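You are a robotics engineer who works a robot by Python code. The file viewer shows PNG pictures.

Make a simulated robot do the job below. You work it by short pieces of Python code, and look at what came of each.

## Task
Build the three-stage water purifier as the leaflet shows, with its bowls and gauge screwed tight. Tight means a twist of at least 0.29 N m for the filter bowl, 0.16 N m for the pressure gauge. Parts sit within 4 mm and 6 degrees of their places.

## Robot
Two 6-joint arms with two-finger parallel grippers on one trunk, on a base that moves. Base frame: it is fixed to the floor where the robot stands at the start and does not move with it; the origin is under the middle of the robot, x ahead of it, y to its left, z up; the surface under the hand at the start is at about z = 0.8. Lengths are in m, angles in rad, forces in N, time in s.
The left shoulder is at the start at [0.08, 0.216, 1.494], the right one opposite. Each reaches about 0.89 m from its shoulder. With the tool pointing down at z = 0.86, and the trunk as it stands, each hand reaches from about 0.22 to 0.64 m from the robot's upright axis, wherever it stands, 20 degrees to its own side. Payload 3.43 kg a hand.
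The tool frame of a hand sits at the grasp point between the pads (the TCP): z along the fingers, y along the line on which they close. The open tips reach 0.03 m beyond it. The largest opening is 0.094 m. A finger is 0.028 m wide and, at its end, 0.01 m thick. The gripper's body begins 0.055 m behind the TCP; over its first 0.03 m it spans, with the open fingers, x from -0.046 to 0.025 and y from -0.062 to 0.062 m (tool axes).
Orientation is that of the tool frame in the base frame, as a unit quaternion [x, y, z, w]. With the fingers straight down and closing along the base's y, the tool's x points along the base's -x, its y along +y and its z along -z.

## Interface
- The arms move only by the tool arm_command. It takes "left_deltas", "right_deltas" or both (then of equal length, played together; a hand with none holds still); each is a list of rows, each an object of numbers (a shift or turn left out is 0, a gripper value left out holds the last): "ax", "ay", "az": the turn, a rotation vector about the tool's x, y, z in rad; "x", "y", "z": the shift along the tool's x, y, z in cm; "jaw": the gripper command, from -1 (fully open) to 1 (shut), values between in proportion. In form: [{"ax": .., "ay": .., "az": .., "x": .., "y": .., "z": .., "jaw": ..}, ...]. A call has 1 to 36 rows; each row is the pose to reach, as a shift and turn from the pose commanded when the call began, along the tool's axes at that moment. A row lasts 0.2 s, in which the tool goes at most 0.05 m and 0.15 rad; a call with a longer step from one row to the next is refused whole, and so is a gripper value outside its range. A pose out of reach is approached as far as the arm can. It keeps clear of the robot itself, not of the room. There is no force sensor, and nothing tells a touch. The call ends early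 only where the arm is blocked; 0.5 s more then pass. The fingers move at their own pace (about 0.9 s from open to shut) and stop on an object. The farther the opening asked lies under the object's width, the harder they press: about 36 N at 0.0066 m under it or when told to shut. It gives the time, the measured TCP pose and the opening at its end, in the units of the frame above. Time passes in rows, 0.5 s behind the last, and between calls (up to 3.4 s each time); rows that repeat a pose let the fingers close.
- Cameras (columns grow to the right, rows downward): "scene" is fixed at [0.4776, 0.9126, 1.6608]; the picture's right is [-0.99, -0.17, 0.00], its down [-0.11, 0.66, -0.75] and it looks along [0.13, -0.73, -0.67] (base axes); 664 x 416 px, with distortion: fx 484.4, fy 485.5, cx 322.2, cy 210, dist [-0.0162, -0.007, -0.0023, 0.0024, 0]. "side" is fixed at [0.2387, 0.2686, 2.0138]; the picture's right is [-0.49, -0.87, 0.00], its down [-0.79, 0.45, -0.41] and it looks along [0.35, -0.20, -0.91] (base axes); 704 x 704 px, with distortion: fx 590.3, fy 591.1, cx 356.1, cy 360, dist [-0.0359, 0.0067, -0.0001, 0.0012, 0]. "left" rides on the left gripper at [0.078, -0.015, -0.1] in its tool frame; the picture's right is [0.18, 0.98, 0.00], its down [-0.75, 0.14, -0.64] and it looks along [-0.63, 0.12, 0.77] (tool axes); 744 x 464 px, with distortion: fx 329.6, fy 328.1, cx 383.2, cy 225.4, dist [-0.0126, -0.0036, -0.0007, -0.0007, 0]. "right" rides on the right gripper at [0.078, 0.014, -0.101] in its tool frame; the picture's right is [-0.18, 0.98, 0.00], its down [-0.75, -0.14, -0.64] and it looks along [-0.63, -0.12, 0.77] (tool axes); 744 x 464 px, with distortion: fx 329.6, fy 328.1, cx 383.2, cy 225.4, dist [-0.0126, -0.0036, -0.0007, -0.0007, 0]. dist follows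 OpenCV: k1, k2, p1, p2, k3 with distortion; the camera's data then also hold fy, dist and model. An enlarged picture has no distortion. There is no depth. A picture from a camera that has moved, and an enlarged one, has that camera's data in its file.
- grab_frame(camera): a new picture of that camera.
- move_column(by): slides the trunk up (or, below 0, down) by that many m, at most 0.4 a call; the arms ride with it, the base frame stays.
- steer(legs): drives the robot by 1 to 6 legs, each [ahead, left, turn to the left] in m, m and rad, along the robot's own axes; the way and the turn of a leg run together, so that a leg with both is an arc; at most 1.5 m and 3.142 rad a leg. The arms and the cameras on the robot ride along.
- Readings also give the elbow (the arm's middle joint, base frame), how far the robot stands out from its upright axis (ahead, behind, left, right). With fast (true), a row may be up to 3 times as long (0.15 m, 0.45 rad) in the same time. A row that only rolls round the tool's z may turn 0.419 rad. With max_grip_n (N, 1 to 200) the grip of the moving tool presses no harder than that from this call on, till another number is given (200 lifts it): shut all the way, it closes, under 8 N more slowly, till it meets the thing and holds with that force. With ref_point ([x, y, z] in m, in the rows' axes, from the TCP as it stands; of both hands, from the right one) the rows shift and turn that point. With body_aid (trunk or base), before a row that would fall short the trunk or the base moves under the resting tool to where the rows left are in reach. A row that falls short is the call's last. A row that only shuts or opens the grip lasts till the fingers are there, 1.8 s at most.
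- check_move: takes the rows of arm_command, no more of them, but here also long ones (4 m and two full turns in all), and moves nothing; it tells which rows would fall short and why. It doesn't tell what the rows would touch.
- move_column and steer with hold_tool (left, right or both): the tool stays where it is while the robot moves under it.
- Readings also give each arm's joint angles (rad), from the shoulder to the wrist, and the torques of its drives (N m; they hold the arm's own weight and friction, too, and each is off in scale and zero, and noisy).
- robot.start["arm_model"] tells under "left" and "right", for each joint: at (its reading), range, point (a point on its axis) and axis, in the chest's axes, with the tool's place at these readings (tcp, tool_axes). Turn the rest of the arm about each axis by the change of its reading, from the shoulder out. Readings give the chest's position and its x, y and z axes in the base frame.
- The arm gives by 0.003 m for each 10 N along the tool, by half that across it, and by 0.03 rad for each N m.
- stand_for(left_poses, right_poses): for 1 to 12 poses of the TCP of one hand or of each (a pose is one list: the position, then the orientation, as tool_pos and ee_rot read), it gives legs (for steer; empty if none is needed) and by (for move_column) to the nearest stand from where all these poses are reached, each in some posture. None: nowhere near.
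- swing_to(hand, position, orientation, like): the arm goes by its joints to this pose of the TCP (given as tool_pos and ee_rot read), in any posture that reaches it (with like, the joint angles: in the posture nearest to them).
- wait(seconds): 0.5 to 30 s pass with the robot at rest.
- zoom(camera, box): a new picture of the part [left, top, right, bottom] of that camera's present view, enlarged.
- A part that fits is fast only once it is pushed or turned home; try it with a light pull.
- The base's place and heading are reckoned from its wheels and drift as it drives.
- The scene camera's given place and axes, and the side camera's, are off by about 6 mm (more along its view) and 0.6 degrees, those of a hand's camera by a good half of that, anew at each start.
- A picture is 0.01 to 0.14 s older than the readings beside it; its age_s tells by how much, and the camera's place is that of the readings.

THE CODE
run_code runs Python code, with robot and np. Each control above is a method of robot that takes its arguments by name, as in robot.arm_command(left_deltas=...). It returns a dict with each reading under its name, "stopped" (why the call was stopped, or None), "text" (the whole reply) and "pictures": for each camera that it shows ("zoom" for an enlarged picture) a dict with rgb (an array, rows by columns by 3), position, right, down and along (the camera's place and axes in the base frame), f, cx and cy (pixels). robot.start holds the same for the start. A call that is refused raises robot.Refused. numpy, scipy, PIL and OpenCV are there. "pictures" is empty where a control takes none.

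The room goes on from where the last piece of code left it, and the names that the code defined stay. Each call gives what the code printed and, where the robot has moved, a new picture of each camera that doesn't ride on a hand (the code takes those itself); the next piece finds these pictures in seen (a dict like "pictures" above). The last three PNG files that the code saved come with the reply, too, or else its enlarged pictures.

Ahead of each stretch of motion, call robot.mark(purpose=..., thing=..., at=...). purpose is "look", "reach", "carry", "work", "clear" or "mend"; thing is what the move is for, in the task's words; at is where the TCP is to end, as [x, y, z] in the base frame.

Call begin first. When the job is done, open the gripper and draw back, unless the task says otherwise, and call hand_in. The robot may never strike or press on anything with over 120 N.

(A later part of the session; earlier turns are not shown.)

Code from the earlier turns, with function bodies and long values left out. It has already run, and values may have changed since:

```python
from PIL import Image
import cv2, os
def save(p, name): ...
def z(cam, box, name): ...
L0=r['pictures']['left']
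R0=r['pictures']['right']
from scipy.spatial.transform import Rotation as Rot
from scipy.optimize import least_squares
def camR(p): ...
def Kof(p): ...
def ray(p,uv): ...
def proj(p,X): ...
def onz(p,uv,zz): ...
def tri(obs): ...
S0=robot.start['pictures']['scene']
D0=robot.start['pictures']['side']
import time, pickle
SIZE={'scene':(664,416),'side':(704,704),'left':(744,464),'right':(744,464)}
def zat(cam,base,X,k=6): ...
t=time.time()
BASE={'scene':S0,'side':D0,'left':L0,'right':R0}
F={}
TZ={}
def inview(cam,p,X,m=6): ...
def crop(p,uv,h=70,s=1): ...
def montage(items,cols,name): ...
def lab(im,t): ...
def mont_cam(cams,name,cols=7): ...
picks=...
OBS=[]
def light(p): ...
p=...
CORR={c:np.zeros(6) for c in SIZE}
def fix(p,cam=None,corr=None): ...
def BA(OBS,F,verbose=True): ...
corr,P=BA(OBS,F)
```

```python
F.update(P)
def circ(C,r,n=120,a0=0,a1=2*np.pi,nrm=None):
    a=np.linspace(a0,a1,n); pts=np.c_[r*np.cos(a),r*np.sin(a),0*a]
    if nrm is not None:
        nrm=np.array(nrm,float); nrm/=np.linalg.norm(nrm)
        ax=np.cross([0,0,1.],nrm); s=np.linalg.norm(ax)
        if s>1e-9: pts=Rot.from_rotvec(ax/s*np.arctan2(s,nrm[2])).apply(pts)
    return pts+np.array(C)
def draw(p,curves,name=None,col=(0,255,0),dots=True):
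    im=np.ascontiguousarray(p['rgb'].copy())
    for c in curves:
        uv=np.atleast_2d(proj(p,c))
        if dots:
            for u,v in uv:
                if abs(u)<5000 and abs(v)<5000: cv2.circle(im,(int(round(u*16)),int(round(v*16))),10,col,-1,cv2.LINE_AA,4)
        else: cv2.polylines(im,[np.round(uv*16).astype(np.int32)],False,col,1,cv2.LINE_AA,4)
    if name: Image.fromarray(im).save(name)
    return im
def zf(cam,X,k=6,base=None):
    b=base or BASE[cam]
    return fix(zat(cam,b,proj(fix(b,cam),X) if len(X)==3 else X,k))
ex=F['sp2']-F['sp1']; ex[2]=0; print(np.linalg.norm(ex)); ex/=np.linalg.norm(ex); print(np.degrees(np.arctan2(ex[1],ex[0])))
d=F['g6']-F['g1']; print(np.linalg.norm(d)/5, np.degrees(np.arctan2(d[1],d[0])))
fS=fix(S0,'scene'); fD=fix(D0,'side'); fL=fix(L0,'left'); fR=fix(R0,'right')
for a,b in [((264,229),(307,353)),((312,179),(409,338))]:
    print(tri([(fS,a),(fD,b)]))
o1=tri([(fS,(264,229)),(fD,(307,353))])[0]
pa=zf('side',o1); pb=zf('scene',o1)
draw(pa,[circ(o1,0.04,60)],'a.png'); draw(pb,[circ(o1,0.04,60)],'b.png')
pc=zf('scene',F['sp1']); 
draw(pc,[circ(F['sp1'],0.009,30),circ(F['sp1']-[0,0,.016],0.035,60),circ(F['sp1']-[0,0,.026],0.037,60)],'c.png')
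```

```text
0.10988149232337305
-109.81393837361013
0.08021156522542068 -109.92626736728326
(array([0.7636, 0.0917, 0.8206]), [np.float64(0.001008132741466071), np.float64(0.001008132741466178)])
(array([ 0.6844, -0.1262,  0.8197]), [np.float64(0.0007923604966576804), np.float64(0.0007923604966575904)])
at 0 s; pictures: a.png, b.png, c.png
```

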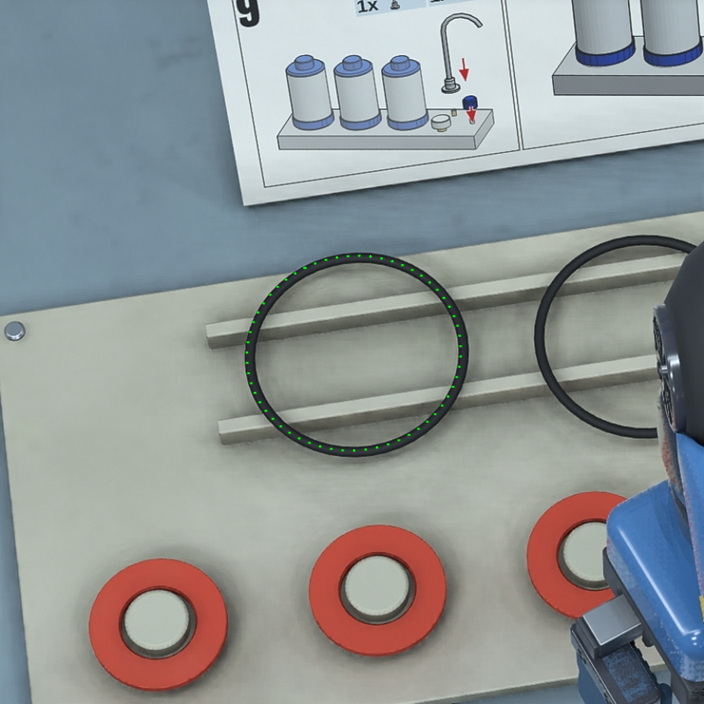

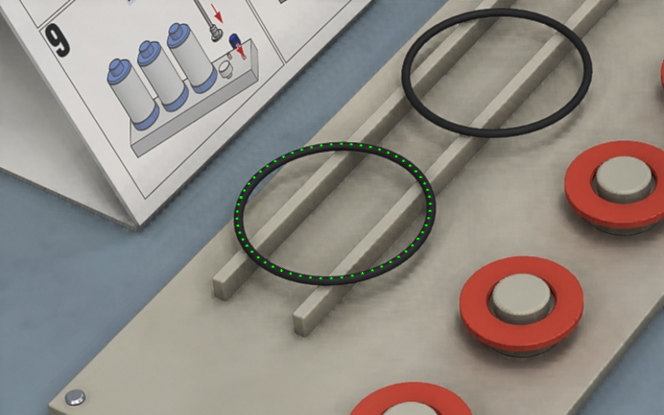

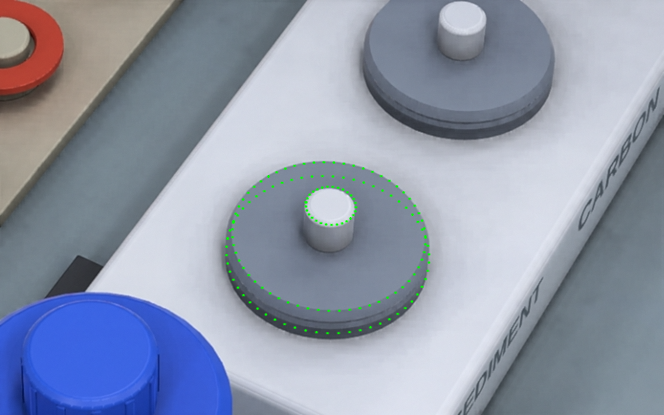

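```python
from scipy.ndimage import map_coordinates, gaussian_filter
def prof(p,uv,nr,w,step=0.5):
    if '_g' not in p: p['_g']=gaussian_filter(p['rgb'].astype(np.float32),(0.8,0.8,0))
    t=np.arange(-w,w+1e-6,step)
    xy=uv[:,None,:]+t[None,:,None]*nr[:,None,:]
    v=np.stack([map_coordinates(p['_g'][...,c],[xy[...,1],xy[...,0]],order=1,mode='nearest') for c in range(3)],-1)
    H,W=p['rgb'].shape[:2]
    ok=(xy[...,0].min(1)>1)&(xy[...,0].max(1)<W-2)&(xy[...,1].min(1)>1)&(xy[...,1].max(1)<H-2)
    return t,v,ok
def edges(p,C,r,w=6,n=120,sc=None,arc=None,thr=2.0,nrm=None):
    a0,a1=arc if arc else (0,2*np.pi)
    X=circ(C,r,n,a0,a1,nrm); uv=proj(p,X)
    tg=np.gradient(uv,axis=0); tg/=np.linalg.norm(tg,axis=1)[:,None]+1e-9
    nr=np.c_[tg[:,1],-tg[:,0]]; 
    out=proj(p,circ(C,r*1.01,n,a0,a1,nrm))-uv
    nr*=np.sign((nr*out).sum(1))[:,None]
    t,v,ok=prof(p,uv,nr,w)
    if sc is None: g=np.linalg.norm(np.gradient(v,axis=1),axis=2)*2
    else: g=-np.gradient(sc(v),axis=1)*2   # sc high inside
    i=g.argmax(1); m=g.max(1)
    ok&=(m>thr)&(i>0)&(i<len(t)-1)
    i=np.clip(i,1,len(t)-2); k=np.arange(len(i))
    den=g[k,i-1]-2*g[k,i]+g[k,i+1]
    off=np.where(np.abs(den)>1e-9,0.5*(g[k,i-1]-g[k,i+1])/np.where(np.abs(den)>1e-9,den,1),0)
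    return (uv+nr*(t[i]+0.5*off)[:,None])[ok]
def circres(p,e,C,r,nrm=(0,0,1)):
    v=np.atleast_2d(ray(p,e)); o=np.array(p['position']); nrm=np.array(nrm,float); nrm=nrm/np.linalg.norm(nrm)
    s=((np.array(C)-o)@nrm)/(v@nrm)
    X=o+v*s[:,None]; dd=X-C; rr=np.linalg.norm(dd,axis=1)
    Q=C+dd/rr[:,None]*r
    tg=np.cross(nrm,dd/rr[:,None])
    a=np.atleast_2d(proj(p,Q)); b=np.atleast_2d(proj(p,Q+tg*1e-4))-a; b/=np.linalg.norm(b,axis=1)[:,None]
    n2=np.c_[b[:,1],-b[:,0]]
    return ((e-a)*n2).sum(1)
def fitc(pics,C,r,ws=(10,5,3),sc=None,arcs=None,fixr=False,fixz=False,thr=2.0,ret=False):
    C=np.array(C,float)
    for w in ws:
        E=[edges(p,C,r,w,sc=sc,arc=arcs[i] if arcs else None,thr=thr) for i,p in enumerate(pics)]
        def res(x):
            Cc=np.array([x[0],x[1],C[2] if fixz else x[2]]); rr=r if fixr else x[3]
            return np.concatenate([circres(p,e,Cc,rr) for p,e in zip(pics,E) if len(e)>1]+[[(x[2]-C[2])*1,(x[3]-r)*1]])
        s=least_squares(res,np.r_[C,r],loss='cauchy',f_scale=max(0.7,w/5),x_scale=0.001)
        C=np.array([s.x[0],s.x[1],C[2] if fixz else s.x[2]]); r=r if fixr else s.x[3]
    rr=[np.abs(circres(p,e,C,r)) if len(e)>1 else np.array([9.]) for p,e in zip(pics,E)]
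    info=[(int((q<1.2).sum()),round(float(np.median(q)),2)) for q in rr]
    return (C,r,info,E) if ret else (C,r,info)
red=lambda v: v[...,0]-0.5*(v[...,1]+v[...,2])
dark=lambda v: -v.mean(-1)
bright=lambda v: v.mean(-1)
blue=lambda v: v[...,2]-0.5*(v[...,0]+v[...,1])
o2=(o1+tri([(fS,(312,179)),(fD,(409,338))])[0])/2; o3=2*o2-o1
PP={}
for n,o in [('o1',o1),('o2',o2),('o3',o3)]:
    PP[n]=[zf('side',o),zf('scene',o),zf('left',o,3)]
    C,r,info=fitc(PP[n],o,0.042,ws=(12,6,3),sc=dark); print(n,'outer',C,r,info); F[n]=C
    C,r,info=fitc(PP[n],C,0.038,ws=(4,3),sc=bright); print(n,'inner',C,r,info)
montage([cv2.resize(draw(p,[circ(F['o2'],0.042,60)]),(520,400)) for p in PP['o2']],3,'a.png')
pa=zf('left',(250,170),3); save(pa,'b.png')
pa=zf('scene',(364,165),6); save(pa,'c.png')
```

```text
o1 outer [0.7634 0.0907 0.8184] 0.042060418440542334 [(120, 0.16), (98, 0.66), (80, 0.26)]
o1 inner [0.7634 0.0908 0.8183] 0.037864338294111635 [(120, 0.28), (118, 0.48), (57, 0.9)]
o2 outer [ 0.7228 -0.0129  0.8192] 0.04128626766154063 [(18, 1.24), (18, 1.18), (25, 1.07)]
o2 inner [ 0.7219 -0.013   0.8201] 0.03763737618186582 [(10, 1.01), (22, 0.83), (26, 1.07)]
o3 outer [ 0.6846 -0.1258  0.8191] 0.04226237296131321 [(76, 0.57), (103, 0.61), (35, 0.58)]
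o3 inner [ 0.6848 -0.1263  0.8186] 0.037756480547213485 [(75, 0.21), (116, 0.63), (47, 0.4)]
at 0 s; pictures: a.png, b.png, c.png
```

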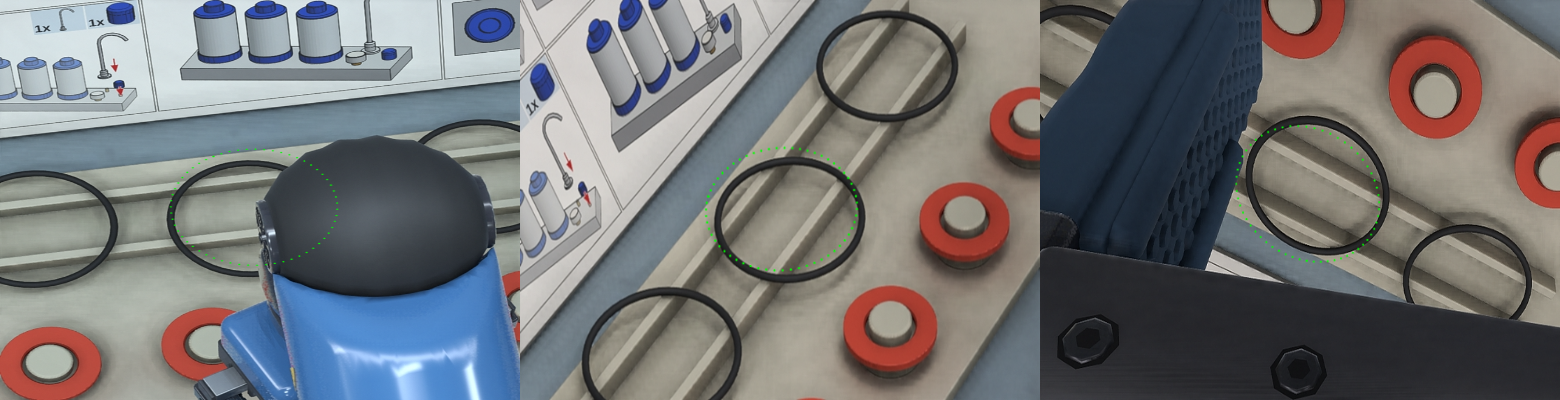

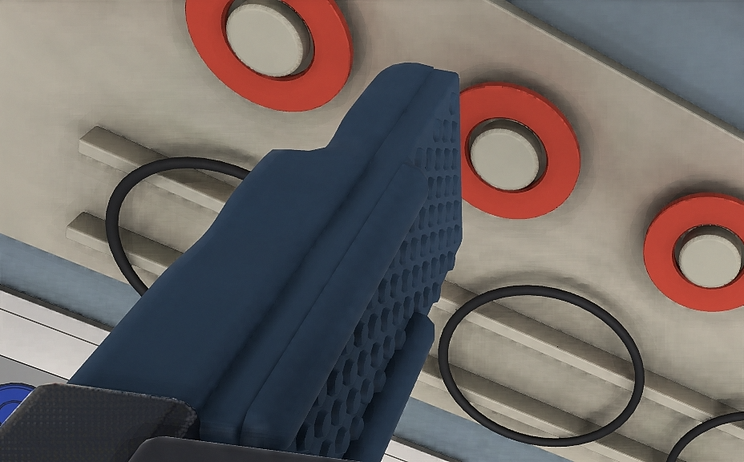

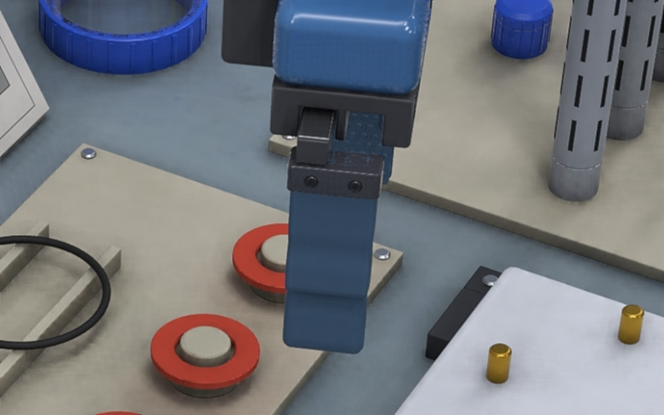

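```python
o=onz(PP['o2'][1],(790-520)*664/520*np.array([1,0])+np.array([0,219*415/400]),0.8185)
C,r,info=fitc(PP['o2'],o,0.042,ws=(8,5,3),sc=dark); print('o2',C,r,info); F['o2']=C
for n in ['g1','g2','g3','g4','g5','g6']:
    PP[n]=[fix(TZ['side'][n]),fix(TZ['scene'][n]),zf('left',F[n],3)]
    C,r,info=fitc(PP[n],F[n]-[0,0,0.003],0.025,ws=(10,5,3),sc=red,thr=4); print(n,'outer',C,r,info); 
    C2,r,info=fitc(PP[n],C,0.014,ws=(6,3),sc=lambda v:-red(v),thr=4); print(n,'inner',C2,r,info); F['G'+n[1]]=C2
ims=[]
for p in PP['g2']:
    s=0.028*p['f']/np.linalg.norm(F['g2']-p['position'])*1.3
    q=dict(p); q['rgb']=draw(p,[circ(F['G2'],0.025,30)])
    ims.append(cv2.resize(crop(q,proj(p,F['G2']),s,250/s),(500,500)))
montage(ims,3,'a.png')
PP['sp1']=[zf('side',F['sp1']),zf('scene',F['sp1']),zf('left',F['sp1']-[0,0,.02],3.5)]
C,r,info=fitc(PP['sp1'],F['sp1']-[0,0,.015],0.0345,ws=(6,4,3),thr=0.5); print('boss top',C,r,info)
def view(p,X,half,curves=[],size=500):
    s=half*p['f']/((np.array(X)-p['position'])@camR(p))[2]
    k=size/2/s; uv=proj(p,X)
    q=dict(p); q.pop('_g',None)
    M=np.array([[k,0,size/2-uv[0]*k],[0,k,size/2-uv[1]*k]],float)
    q['rgb']=cv2.warpAffine(p['rgb'],M,(size,size),flags=cv2.INTER_CUBIC)
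    q['f']=p['f']*k; q['fy']=p.get('fy',p['f'])*k; q['cx']=(p['cx']-uv[0])*k+size/2; q['cy']=(p['cy']-uv[1])*k+size/2
    q['im']=draw(q,curves)
    return q
B=np.r_[F['sp1'][:2],0]
montage([view(p,C,0.05,[circ(B+[0,0,.851],0.035,40),circ(B+[0,0,.837],0.037,40),circ(B+[0,0,.851],0.009,20)])['im'] for p in PP['sp1']],3,'b.png')
```

```text
o2 [ 0.7167 -0.0074  0.8187] 0.042165712755069515 [(73, 0.25), (96, 0.58), (99, 0.39)]
g1 outer [0.7029 0.2034 0.8194] 0.025243748350107734 [(118, 0.41), (78, 0.34), (29, 1.31)]
g1 inner [0.703  0.2035 0.8199] 0.013620644859859284 [(115, 0.29), (93, 0.5), (59, 0.64)]
g2 outer [0.6756 0.1281 0.8198] 0.0252023378774873 [(110, 0.32), (81, 0.28), (89, 0.63)]
g2 inner [0.6756 0.1281 0.8201] 0.013636055015094926 [(110, 0.26), (92, 0.36), (95, 0.41)]
g3 outer [0.6482 0.0527 0.82  ] 0.02519352244784612 [(60, 0.23), (78, 0.32), (88, 0.41)]
g3 inner [0.6482 0.0528 0.8204] 0.013752084572430025 [(62, 0.35), (91, 0.4), (119, 0.37)]
g4 outer [ 0.6213 -0.0236  0.818 ] 0.02603616758544472 [(2, 0.87), (74, 1.03), (76, 0.35)]
g4 inner [ 0.6209 -0.0227  0.8206] 0.013874628067106543 [(0, 9.0), (91, 0.33), (101, 0.38)]
g5 outer [ 0.5934 -0.0979  0.8202] 0.025291680990348273 [(80, 0.44), (73, 0.49), (74, 0.59)]
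g5 inner [ 0.5934 -0.0979  0.8205] 0.013629691100894657 [(94, 0.39), (89, 0.28), (85, 0.81)]
g6 outer [ 0.5659 -0.1733  0.8206] 0.025284734547105545 [(114, 0.57), (40, 0.44), (65, 0.41)]
g6 inner [ 0.566  -0.1733  0.8208] 0.013681908443107758 [(120, 0.3), (44, 0.27), (62, 1.02)]
boss top [0.5311 0.2287 0.8508] 0.03503193632922206 [(82, 0.41), (107, 0.22), (108, 0.33)]
at 0 s; pictures: a.png, b.png
```

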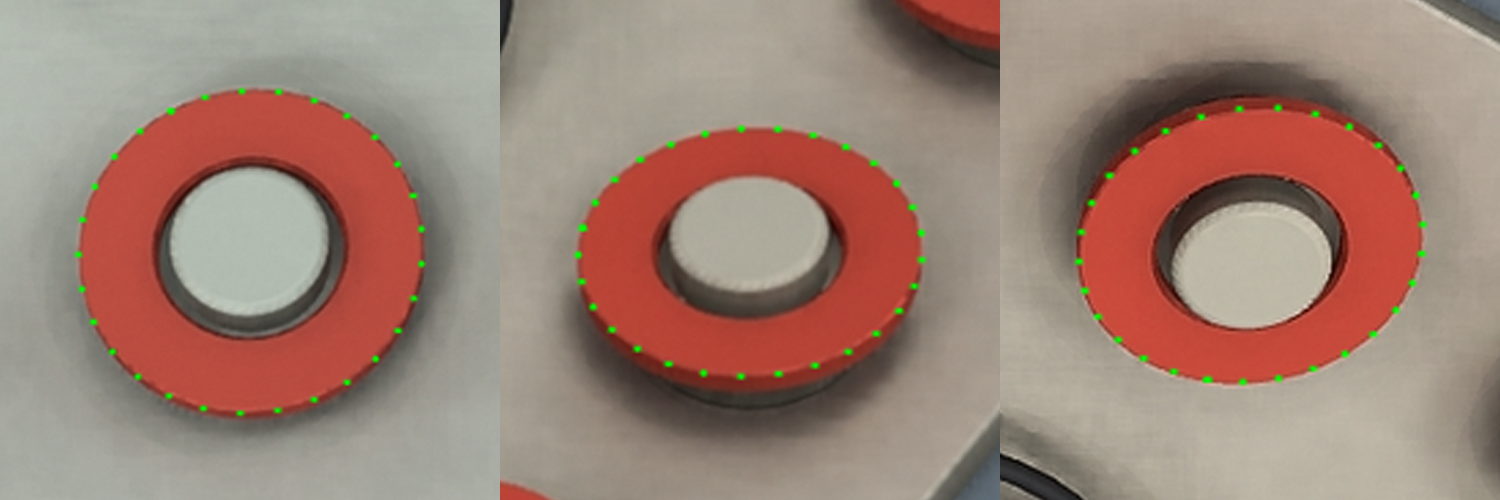

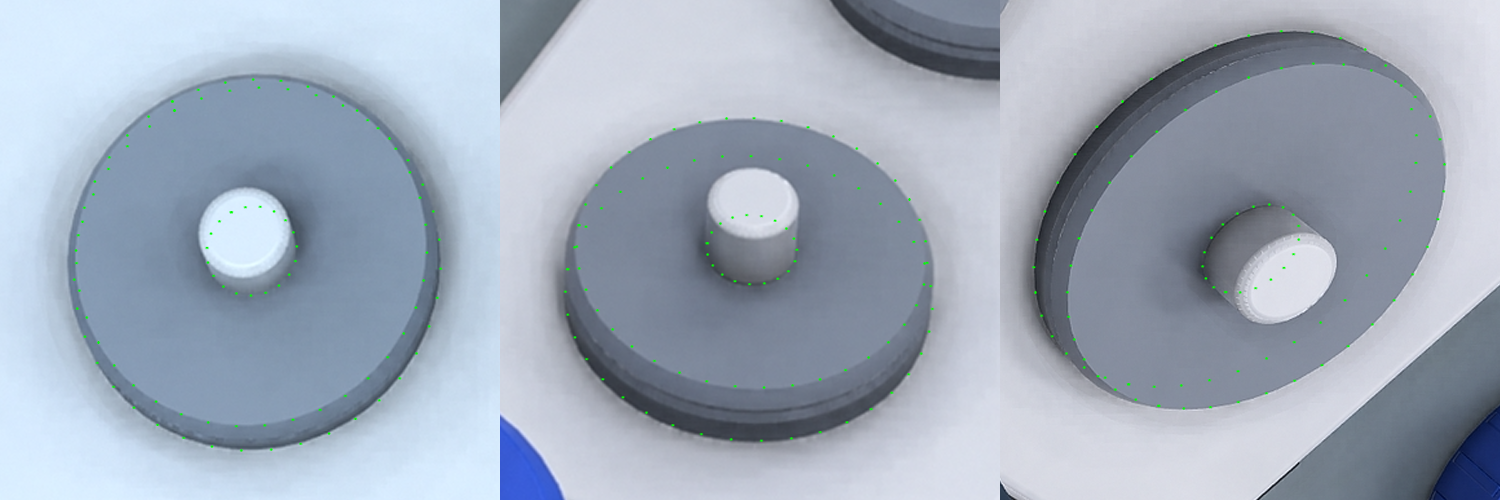

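```python
for n,a,b in [('white',(128,286),(137,327)),('black',(239,300),(180,415)),('orange',(150,341),(103,388))]:
    X=tri([(fS,a),(fD,b)])[0]
    PP[n]=[zf('side',X-[0,0,.04]),zf('scene',X-[0,0,.05],4)]
    C,r,info=fitc(PP[n],X,0.028,ws=(10,5,3),thr=1); print(n,C,r,info); F[n]=C
    C2,r2,info=fitc(PP[n],C,0.014,ws=(6,3),thr=1); print(n,C2,r2,info)
ims=[]
for n in ['white','black','orange']:
  for p in PP[n]:
    C=F[n]
    ims.append(view(p,C-[0,0,.06],0.085,[circ(C,0.029,40),circ(C,0.014,20),circ(np.r_[C[:2],0.80],0.029,40)],size=450)['im'])
montage(ims[0::2]+ims[1::2],3,'a.png')
X=tri([(fS,(310,297)),(fD,(199,471))])[0]; print(X)
PP['bL']=[zf('side',X-[0,0,.06]),zf('scene',X-[0,0,.08],4)]
C,r,info=fitc(PP['bL'],X,0.019,ws=(8,5,3),thr=0.5); print('knob',C,r,info); F['bL']=C
montage([view(p,C-[0,0,.09],0.115,[circ(C,0.02,40),circ(C-[0,0,.024],0.044,40),circ(np.r_[C[:2],0.80],0.046,40)],size=750)['im'] for p in PP['bL']],2,'b.png')
save(zf('left',(680,200),3),'c.png')
```

```text
white [0.9483 0.391  0.9184] 0.028964414418706574 [(105, 0.17), (120, 0.23)]
white [0.9483 0.391  0.9184] 0.013646346497088041 [(120, 0.14), (120, 0.26)]
black [0.725  0.3848 0.919 ] 0.028969954099092785 [(114, 0.12), (113, 0.13)]
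black [0.725  0.3848 0.9191] 0.013650934274912315 [(120, 0.09), (120, 0.15)]
orange [0.8539 0.4981 0.9184] 0.028948944826646738 [(114, 0.14), (115, 0.14)]
orange [0.854  0.498  0.9184] 0.013650359430963823 [(120, 0.08), (120, 0.12)]
[0.5869 0.3911 0.9709]
knob [0.5854 0.3932 0.9754] 0.01902078770889277 [(77, 0.46), (71, 0.75)]
at 0 s; pictures: a.png, b.png, c.png
```

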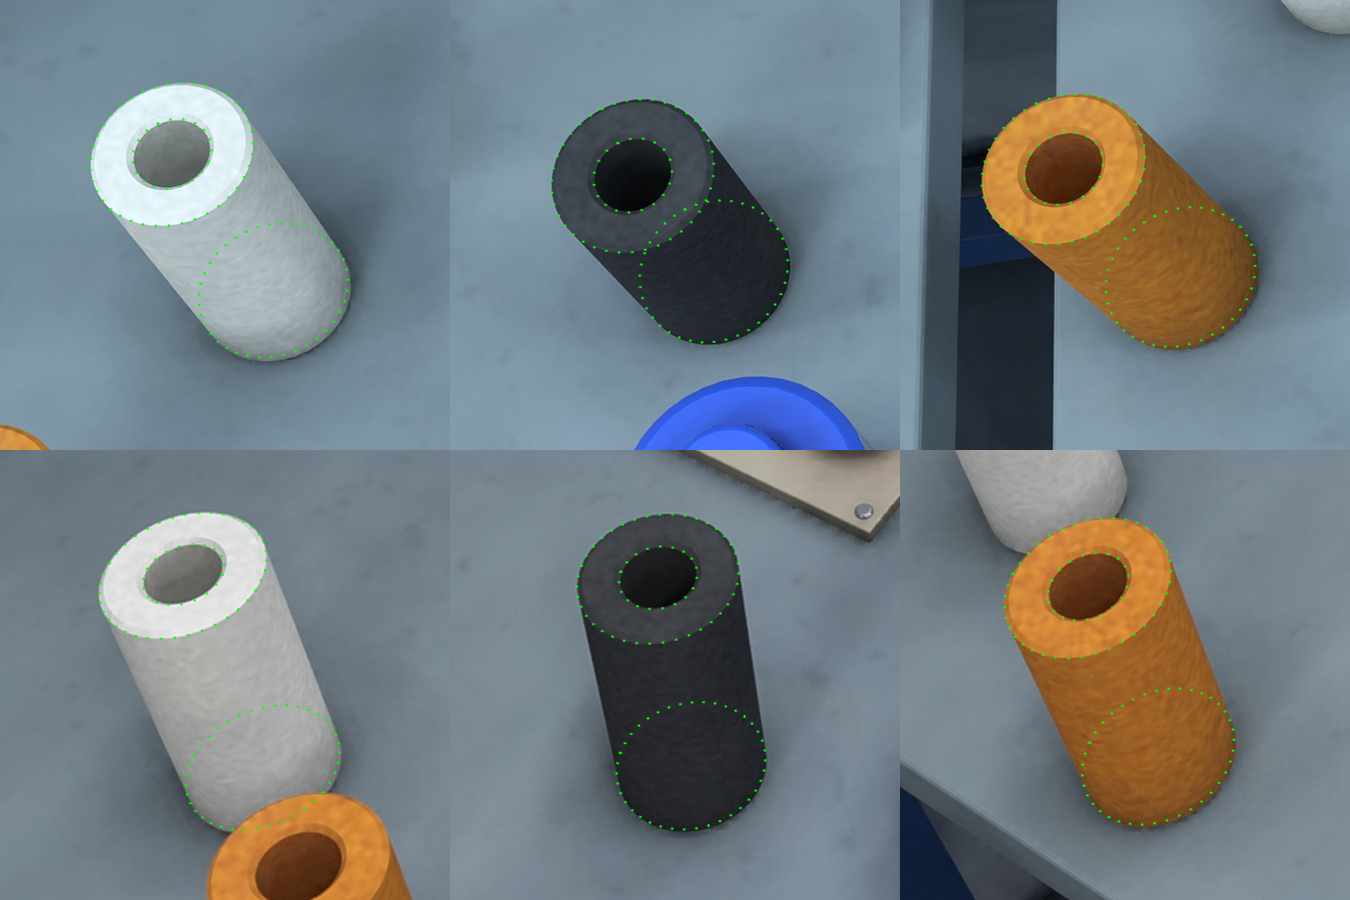

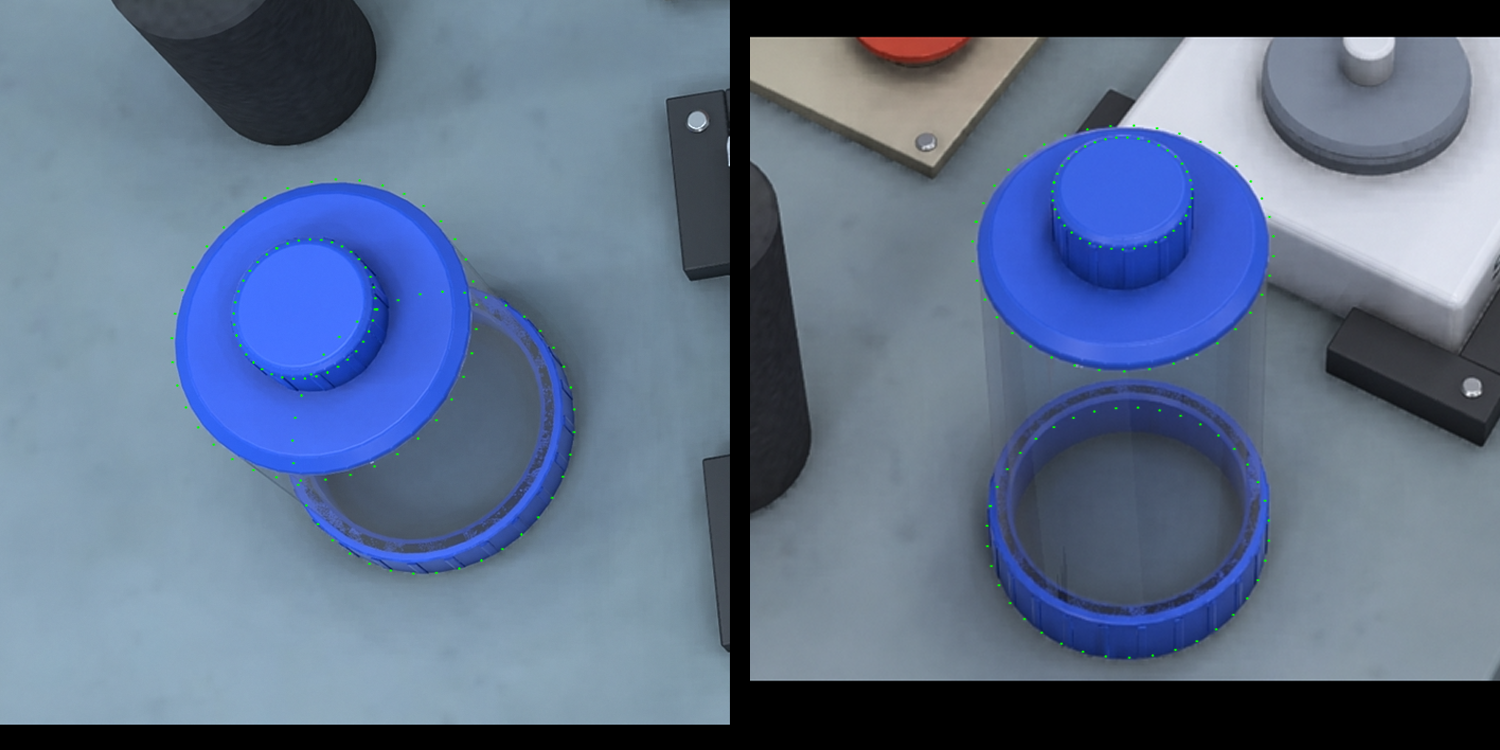

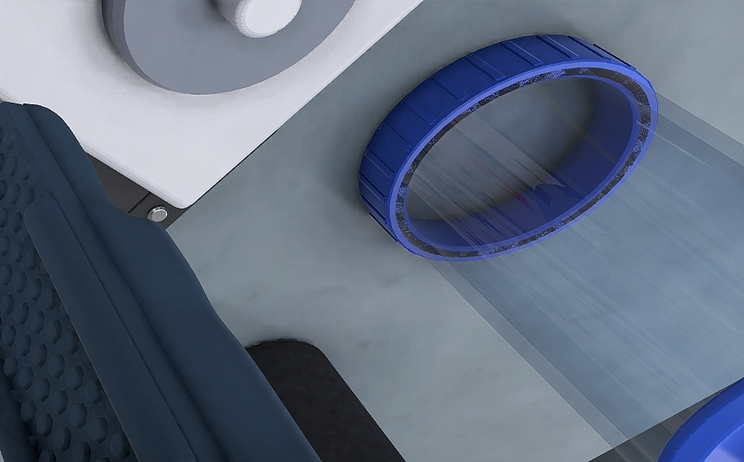

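```python
for n in ['tu1','tu2','tu3']:
    PP[n]=[zf('side',F[n]-[0,0,.06]),zf('scene',F[n]-[0,0,.06]),zf('right',F[n]-[0,0,.01],3)]
    C,r,info=fitc([PP[n][0],PP[n][2]],F[n],0.009,ws=(12,6,3),thr=.4); print(n,C,r,info)
montage([view(p,F['tu1']-[0,0,.06],0.08,[circ(F['tu1'],0.012,30),circ(np.r_[F['tu1'][:2],0.804],0.012,30)],size=600)['im'] for p in PP['tu1'][:2]],2,'a.png')
save(PP['tu2'][2],'b.png')
fa=tri([(fS,(430,148)),(fD,(579,414))]); print(fa)
pa=zf('side',fa[0]+[0,0,.05]); pb=zf('scene',fa[0]+[0,0,.05]); 
montage([view(p,fa[0]+[0,0,.05],0.14,size=750)['im'] for p in (pa,pb)],2,'c.png')
```

```text
tu1 [ 0.4354 -0.2745  0.939 ] 0.011106104380814358 [(36, 1.33), (53, 0.93)]
tu2 [ 0.4132 -0.3299  0.9413] 0.011326217672917761 [(61, 0.91), (56, 0.71)]
tu3 [ 0.392  -0.3892  0.9421] 0.01044877198697788 [(51, 0.88), (63, 0.57)]
(array([ 0.3566, -0.3594,  0.8042]), [np.float64(0.0032798000709188834), np.float64(0.003279800070918754)])
at 0 s; pictures: a.png, b.png, c.png
```

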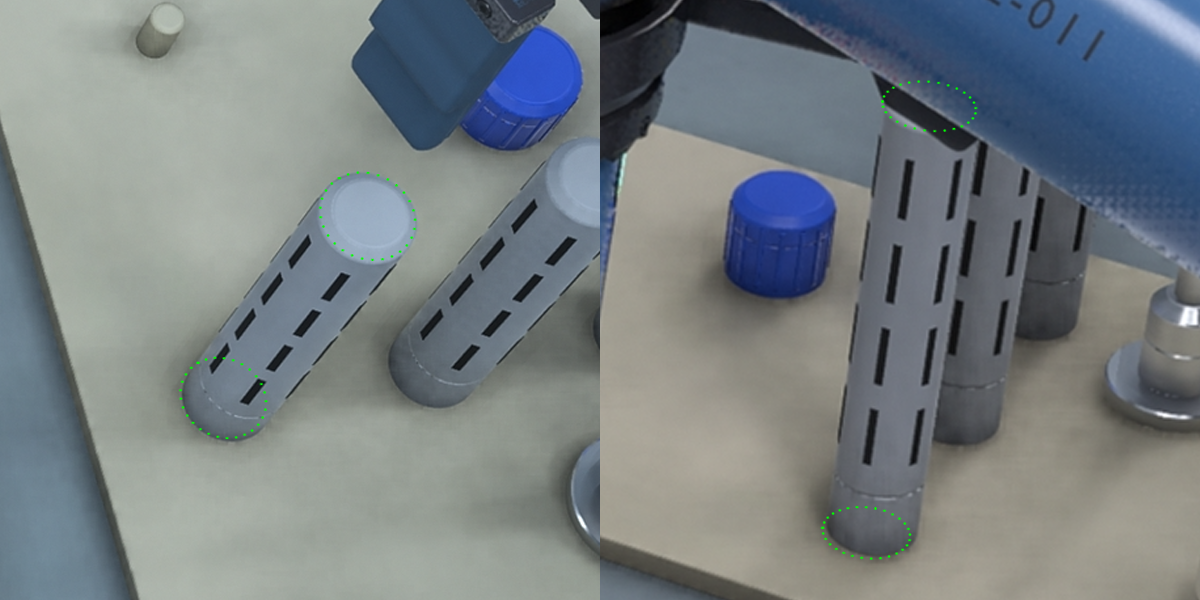

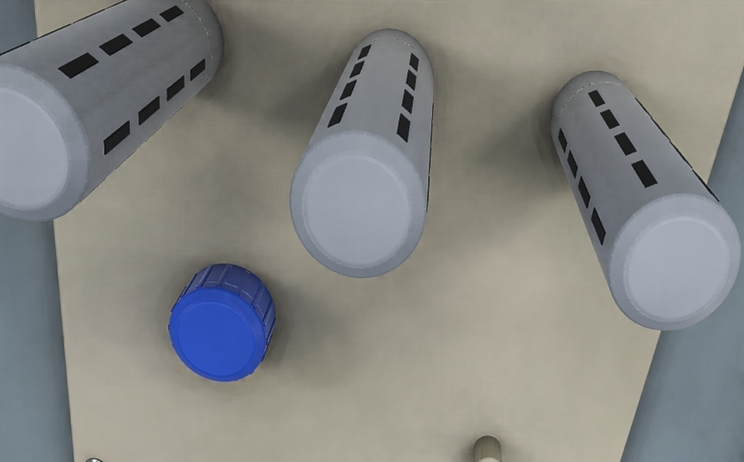

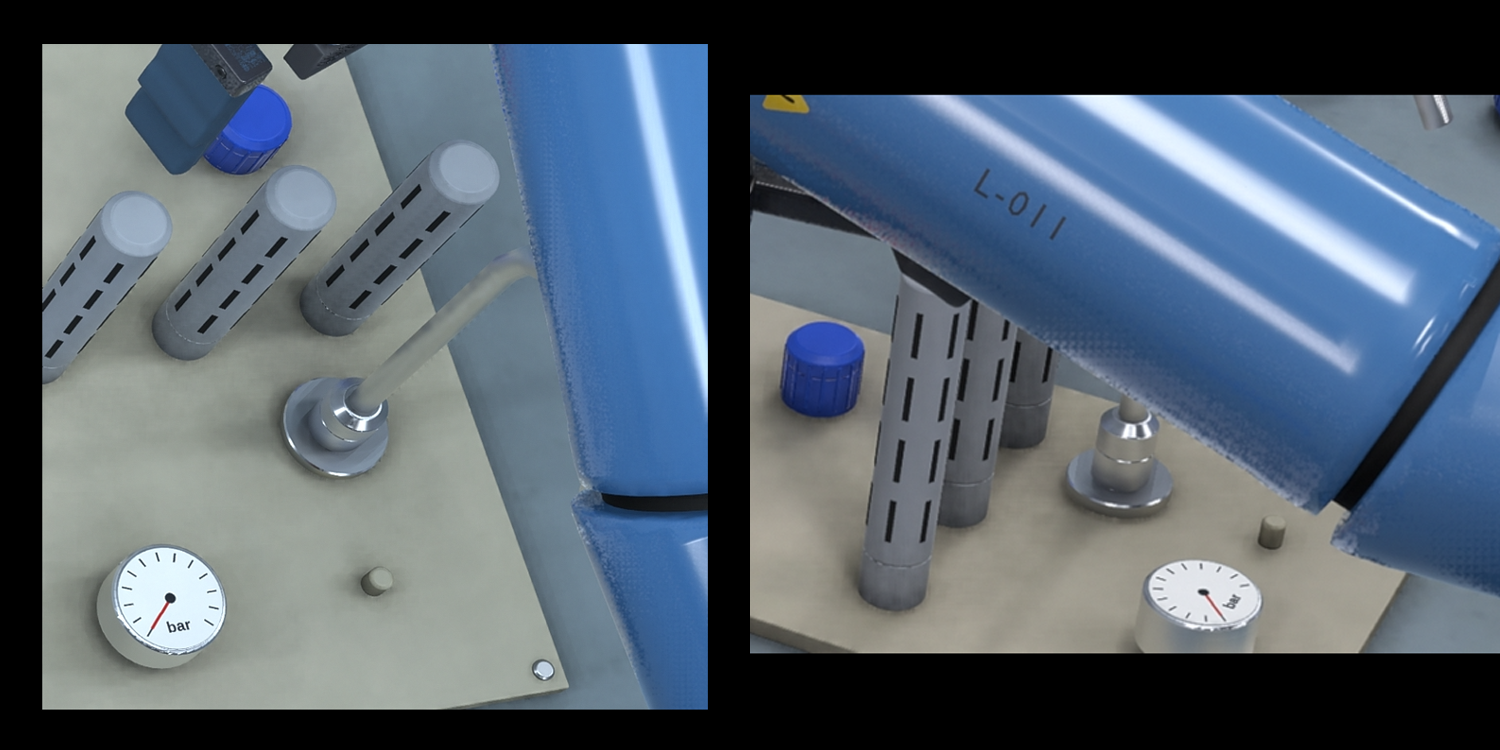

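```python
th=np.radians(-19.9)
EV=np.array([np.cos(th),np.sin(th),0]); EU=np.array([np.sin(th),-np.cos(th),0])
def uv_(X): X=np.array(X); return np.array([X@EU,X@EV,X[2]])
def W_(u,v,z): return EU*u+EV*v+np.array([0,0,z])
for px in [(103,573),(400,527),(620,488),(104,274),(565,212)]:
    print(px,uv_(onz(fD,px,0.80)))
for a,b in [((329,84),(521,253)),((339,66),(571,234))]: print(uv_(tri([(fS,a),(fD,b)])[0]))
for n,a,b in [('leaf TL',(166,126),(268,204)),('leaf TR',(271,58),(470,179)),('leaf BL',(229,231),(289,328)),('leaf BR',(317,150),(467,303))]:
    X,e=tri([(fS,a),(fD,b)]); print(n,uv_(X),e)
print('anchor',[uv_(tri([(fS,a),(fD,b)])[0]) for a,b in [((468,313),(505,568))]],tri([(fS,(468,313)),(fD,(505,568))]))
z('side',[330,470,704,704],'a.png'); z('scene',[380,180,664,416],'b.png')
```

```text
(103, 573) [-0.8061  0.2939  0.8   ]
(400, 527) [-0.2137  0.2861  0.8   ]
(620, 488) [0.2527 0.2858 0.8   ]
(104, 274) [-0.805   0.9867  0.8   ]
(565, 212) [0.3556 0.9814 0.8   ]
[0.1307 0.7722 0.9749]
[0.2519 0.8036 0.9736]
leaf TL [-0.3779  0.9149  1.0614] [np.float64(0.0003869097350987683), np.float64(0.00038690973509880426)]
leaf TR [0.0396 0.912  1.0596] [np.float64(0.0007353358669012862), np.float64(0.0007353358669009284)]
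leaf BL [-0.3797  0.7699  0.7987] [np.float64(0.0019959665634936116), np.float64(0.0019959665634936364)]
leaf BR [0.045  0.7649 0.794 ] [np.float64(0.0017809643678964393), np.float64(0.0017809643678963045)]
anchor [array([0.1083, 0.1924, 0.2737])] (array([ 0.1441, -0.1674,  0.2737]), [np.float64(0.0011957207322235081), np.float64(0.0011957207322234637)])
at 0 s; pictures: a.png, b.png
```

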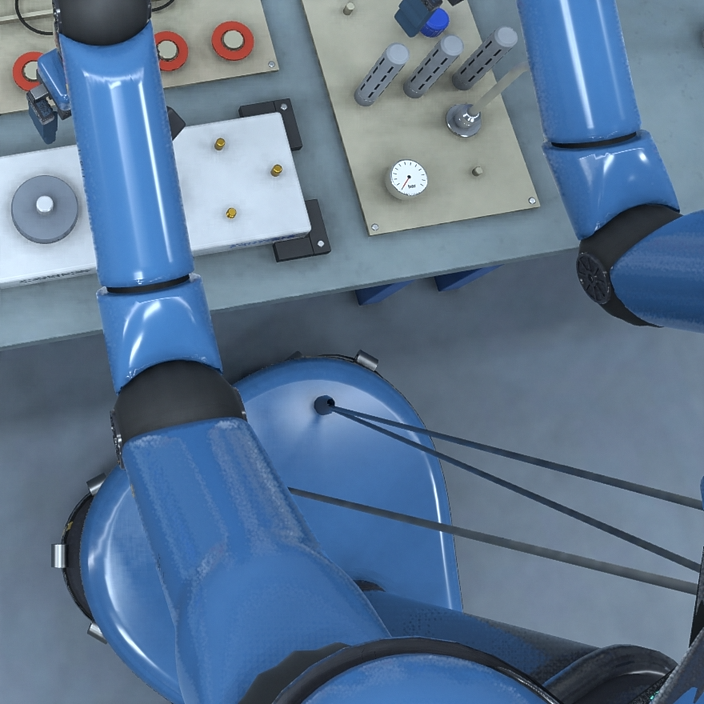

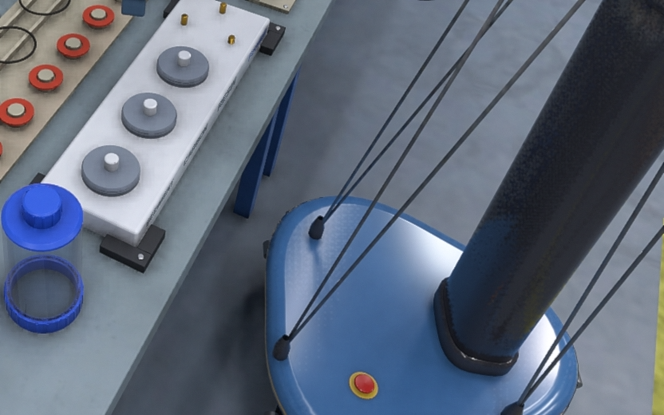

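```python
pa=fix(z('side',[330,470,704,704],'a.png'),'side'); pb=fix(z('scene',[380,180,664,416],'b.png'),'scene')
print('leg1 foot',uv_(onz(pb,(243,216),0)),uv_(onz(pa,(363,304),0)),uv_(onz(pa,(440,291),0)))
print('left legs',uv_(onz(fD,(145,574),0)),uv_(onz(fD,(200,567),0)),uv_(onz(fD,(86,556),0)))
for zz in (0.1,0.2):
  print(zz,[onz(pa,q,zz)[:2].round(3).tolist() for q in [(368,352),(298,352),(240,378),(90,480),(52,555),(90,638),(440,450)]])
  print(zz,[onz(pb,q,zz)[:2].round(3).tolist() for q in [(265,250),(265,300),(268,380),(330,196)]])
AM=robot.start['arm_model']
def fk(hand,q,full=False):
    m=AM[hand]; T=np.eye(4); pts=[]; axs=[]
    for i in range(7):
        a=np.array(m['axis'][i],float); p=np.array(m['point'][i],float)
        pts.append(T[:3,:3]@p+T[:3,3]); axs.append(T[:3,:3]@a)
        if np.linalg.norm(a)<0.5: continue
        a/=np.linalg.norm(a)
        R=Rot.from_rotvec(a*(q[i]-m['at'][i])).as_matrix(); Ti=np.eye(4); Ti[:3,:3]=R; Ti[:3,3]=p-R@p
        T=T@Ti
    P=T[:3,:3]@np.array(m['tcp'])+T[:3,3]; R=T[:3,:3]@Rot.from_matrix(np.array(m['tool_axes']).T).as_matrix()
    return (P,R,np.array(pts),np.array(axs)) if full else (P,R)
for h in ('left','right'):
    P,R,pts,axs=fk(h,AM[h]['at'],True); print(np.linalg.norm(pts[3]-pts[1]),np.linalg.norm(pts[5]-pts[3]),np.linalg.norm(P-pts[5]))
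    P,R,pts,axs=fk(h,np.zeros(7),True); print(P,R,pts,axs)
```

```text
leg1 foot [0.2843 0.3727 0.    ] [0.2924 0.3584 0.    ] [0.438  0.3576 0.    ]
left legs [-0.9793  0.3739  0.    ] [-0.8007  0.3672  0.    ] [-1.1706  0.4611  0.    ]
0.1 [[0.168, -0.324], [0.227, -0.22], [0.24, -0.111], [0.228, 0.189], [0.163, 0.296], [0.035, 0.302], [-0.016, -0.335]]
0.1 [[0.218, -0.231], [0.218, -0.105], [0.212, 0.071], [0.068, -0.41]]
0.2 [[0.172, -0.293], [0.228, -0.195], [0.24, -0.091], [0.229, 0.193], [0.167, 0.295], [0.045, 0.3], [-0.002, -0.303]]
0.2 [[0.234, -0.158], [0.234, -0.04], [0.229, 0.125], [0.094, -0.325]]
0.36431059550883227 0.31971290246094225 0.20499999999999996
[ 0.0797  0.2157 -0.8848] [[-1.      0.0003  0.0001]
 [ 0.0003  1.      0.    ]
 [-0.0001  0.     -1.    ]] [[ 0.0797  0.2157  0.1021]
 [ 0.0797  0.2157  0.0002]
 [ 0.0797  0.2157 -0.1085]
 [ 0.1167  0.2157 -0.3622]
 [ 0.0797  0.2157 -0.4639]
 [ 0.0798  0.2157 -0.6798]
 [ 0.0798  0.2157 -0.7498]] [[-0.0002  0.0001  1.    ]
 [-0.0001 -1.      0.0001]
 [ 0.      0.      0.    ]
 [-0.0001 -1.      0.0001]
 [-0.0002  0.0001  1.    ]
 [-0.0003 -1.     -0.    ]
 [-0.0001 -0.      1.    ]]
0.36429549818794077 0.3197366572665699 0.20500004878048195
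[ 0.0799 -0.2156 -0.8848] [[-1.      0.      0.0002]
 [ 0.      1.     -0.    ]
 [-0.0002 -0.     -1.    ]] [[ 0.0797 -0.2155  0.1021]
 [ 0.0797 -0.2155  0.0002]
 [ 0.0797 -0.2155 -0.1085]
 [ 0.1168 -0.2156 -0.3622]
 [ 0.0798 -0.2155 -0.4638]
 [ 0.0798 -0.2156 -0.6798]
 [ 0.0798 -0.2156 -0.7498]] [[ 0.0002 -0.0001 -1.    ]
 [ 0.     -1.      0.0001]
 [ 0.      0.      0.    ]
 [ 0.     -1.      0.0001]
 [ 0.0002 -0.0001 -1.    ]
 [-0.     -1.      0.    ]
 [ 0.0002 -0.     -1.    ]]
at 0 s; pictures: a.png, b.png
```

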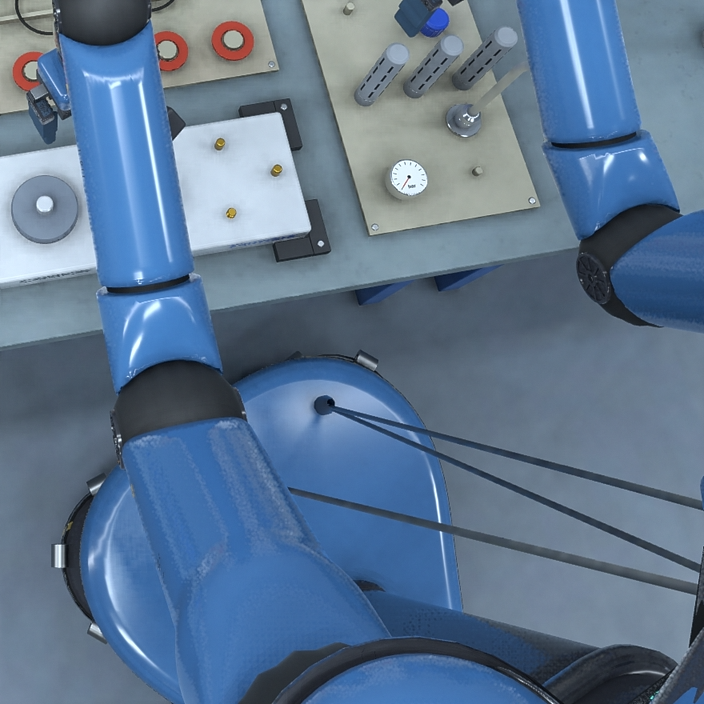

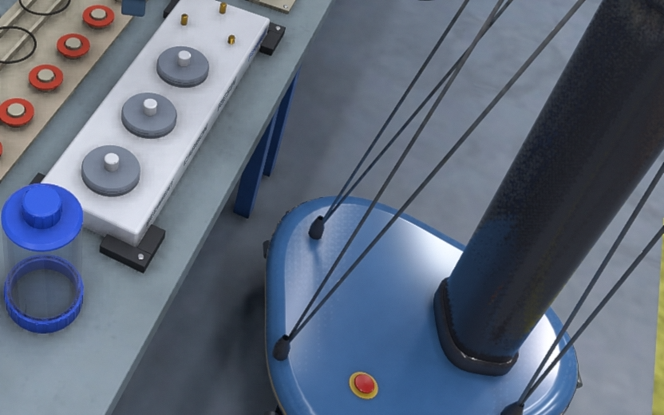

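```python
def line_from(pa,a0,a1,pb,b0,b1):
    n1=np.cross(ray(pa,a0),ray(pa,a1)); n2=np.cross(ray(pb,b0),ray(pb,b1))
    def at(zz):
        return np.linalg.solve(np.array([n1,n2,[0,0,1]]),[n1@pa['position'],n2@pb['position'],zz])
    return at
for a1 in [(704,507),(704,570)]:
  for b1 in [(467,0),(513,0)]:
    at=line_from(pa,(326,405),a1,pb,(318,226),b1); print(a1,b1,at(0.3),at(0.78),at(1.5))
r=robot.check_move(left_deltas=[{'x':-5,'z':10},{'x':-10,'z':18}]); print(r)
def quat_down(yaw): # yaw: direction of -tool x in the base frame
    return (Rot.from_euler('z',yaw)*Rot.from_quat([0,1,0,0]))
poses=[list(F[n]+[0,0,0.026])+list(quat_down(th).as_quat()) for n in('o1','o2','o3')]+[list(F[n])+list(quat_down(th).as_quat()) for n in('sp1','sp2','sp3')]
print(robot.stand_for(left_poses=poses))
```

```text
(704, 507) (467, 0) [ 0.1488 -0.1578  0.3   ] [ 0.0783 -0.1376  0.78  ] [-0.0276 -0.1073  1.5   ]
(704, 507) (513, 0) [ 0.1496 -0.1571  0.3   ] [-0.0615 -0.2817  0.78  ] [-0.378  -0.4685  1.5   ]
(704, 570) (467, 0) [ 0.1479 -0.1596  0.3   ] [ 0.0999 -0.0959  0.78  ] [ 0.0279 -0.0004  1.5   ]
(704, 570) (513, 0) [ 0.148  -0.1596  0.3   ] [ 0.0192 -0.1573  0.78  ] [-0.174  -0.1539  1.5   ]
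{'stopped': None, 'text': 'left hand would fall short: row 2 (row 2: the arm is stretched; short by 0.04 m and 0.0 rad; the last pose is in reach with the trunk moved by -0.2 m; with body_aid the robot looks for a place from which the rows are in reach)', 'left hand would fall short': 'row 2 (row 2: the arm is stretched; short by 0.04 m and 0.0 rad; the last pose is in reach with the trunk moved by -0.2 m; with body_aid the robot looks for a place from which the rows are in reach)', 'pictures': {}}
{'stopped': None, 'text': 'legs: [[0.225, 0.15, 0.0], [0.0, 0.0, -0.524]]\nby: -0.1', 'legs': [[0.225, 0.15, 0.0], [0.0, 0.0, -0.524]], 'by': -0.1, 'pictures': {}}
at 0 s; pictures: scene, side
```

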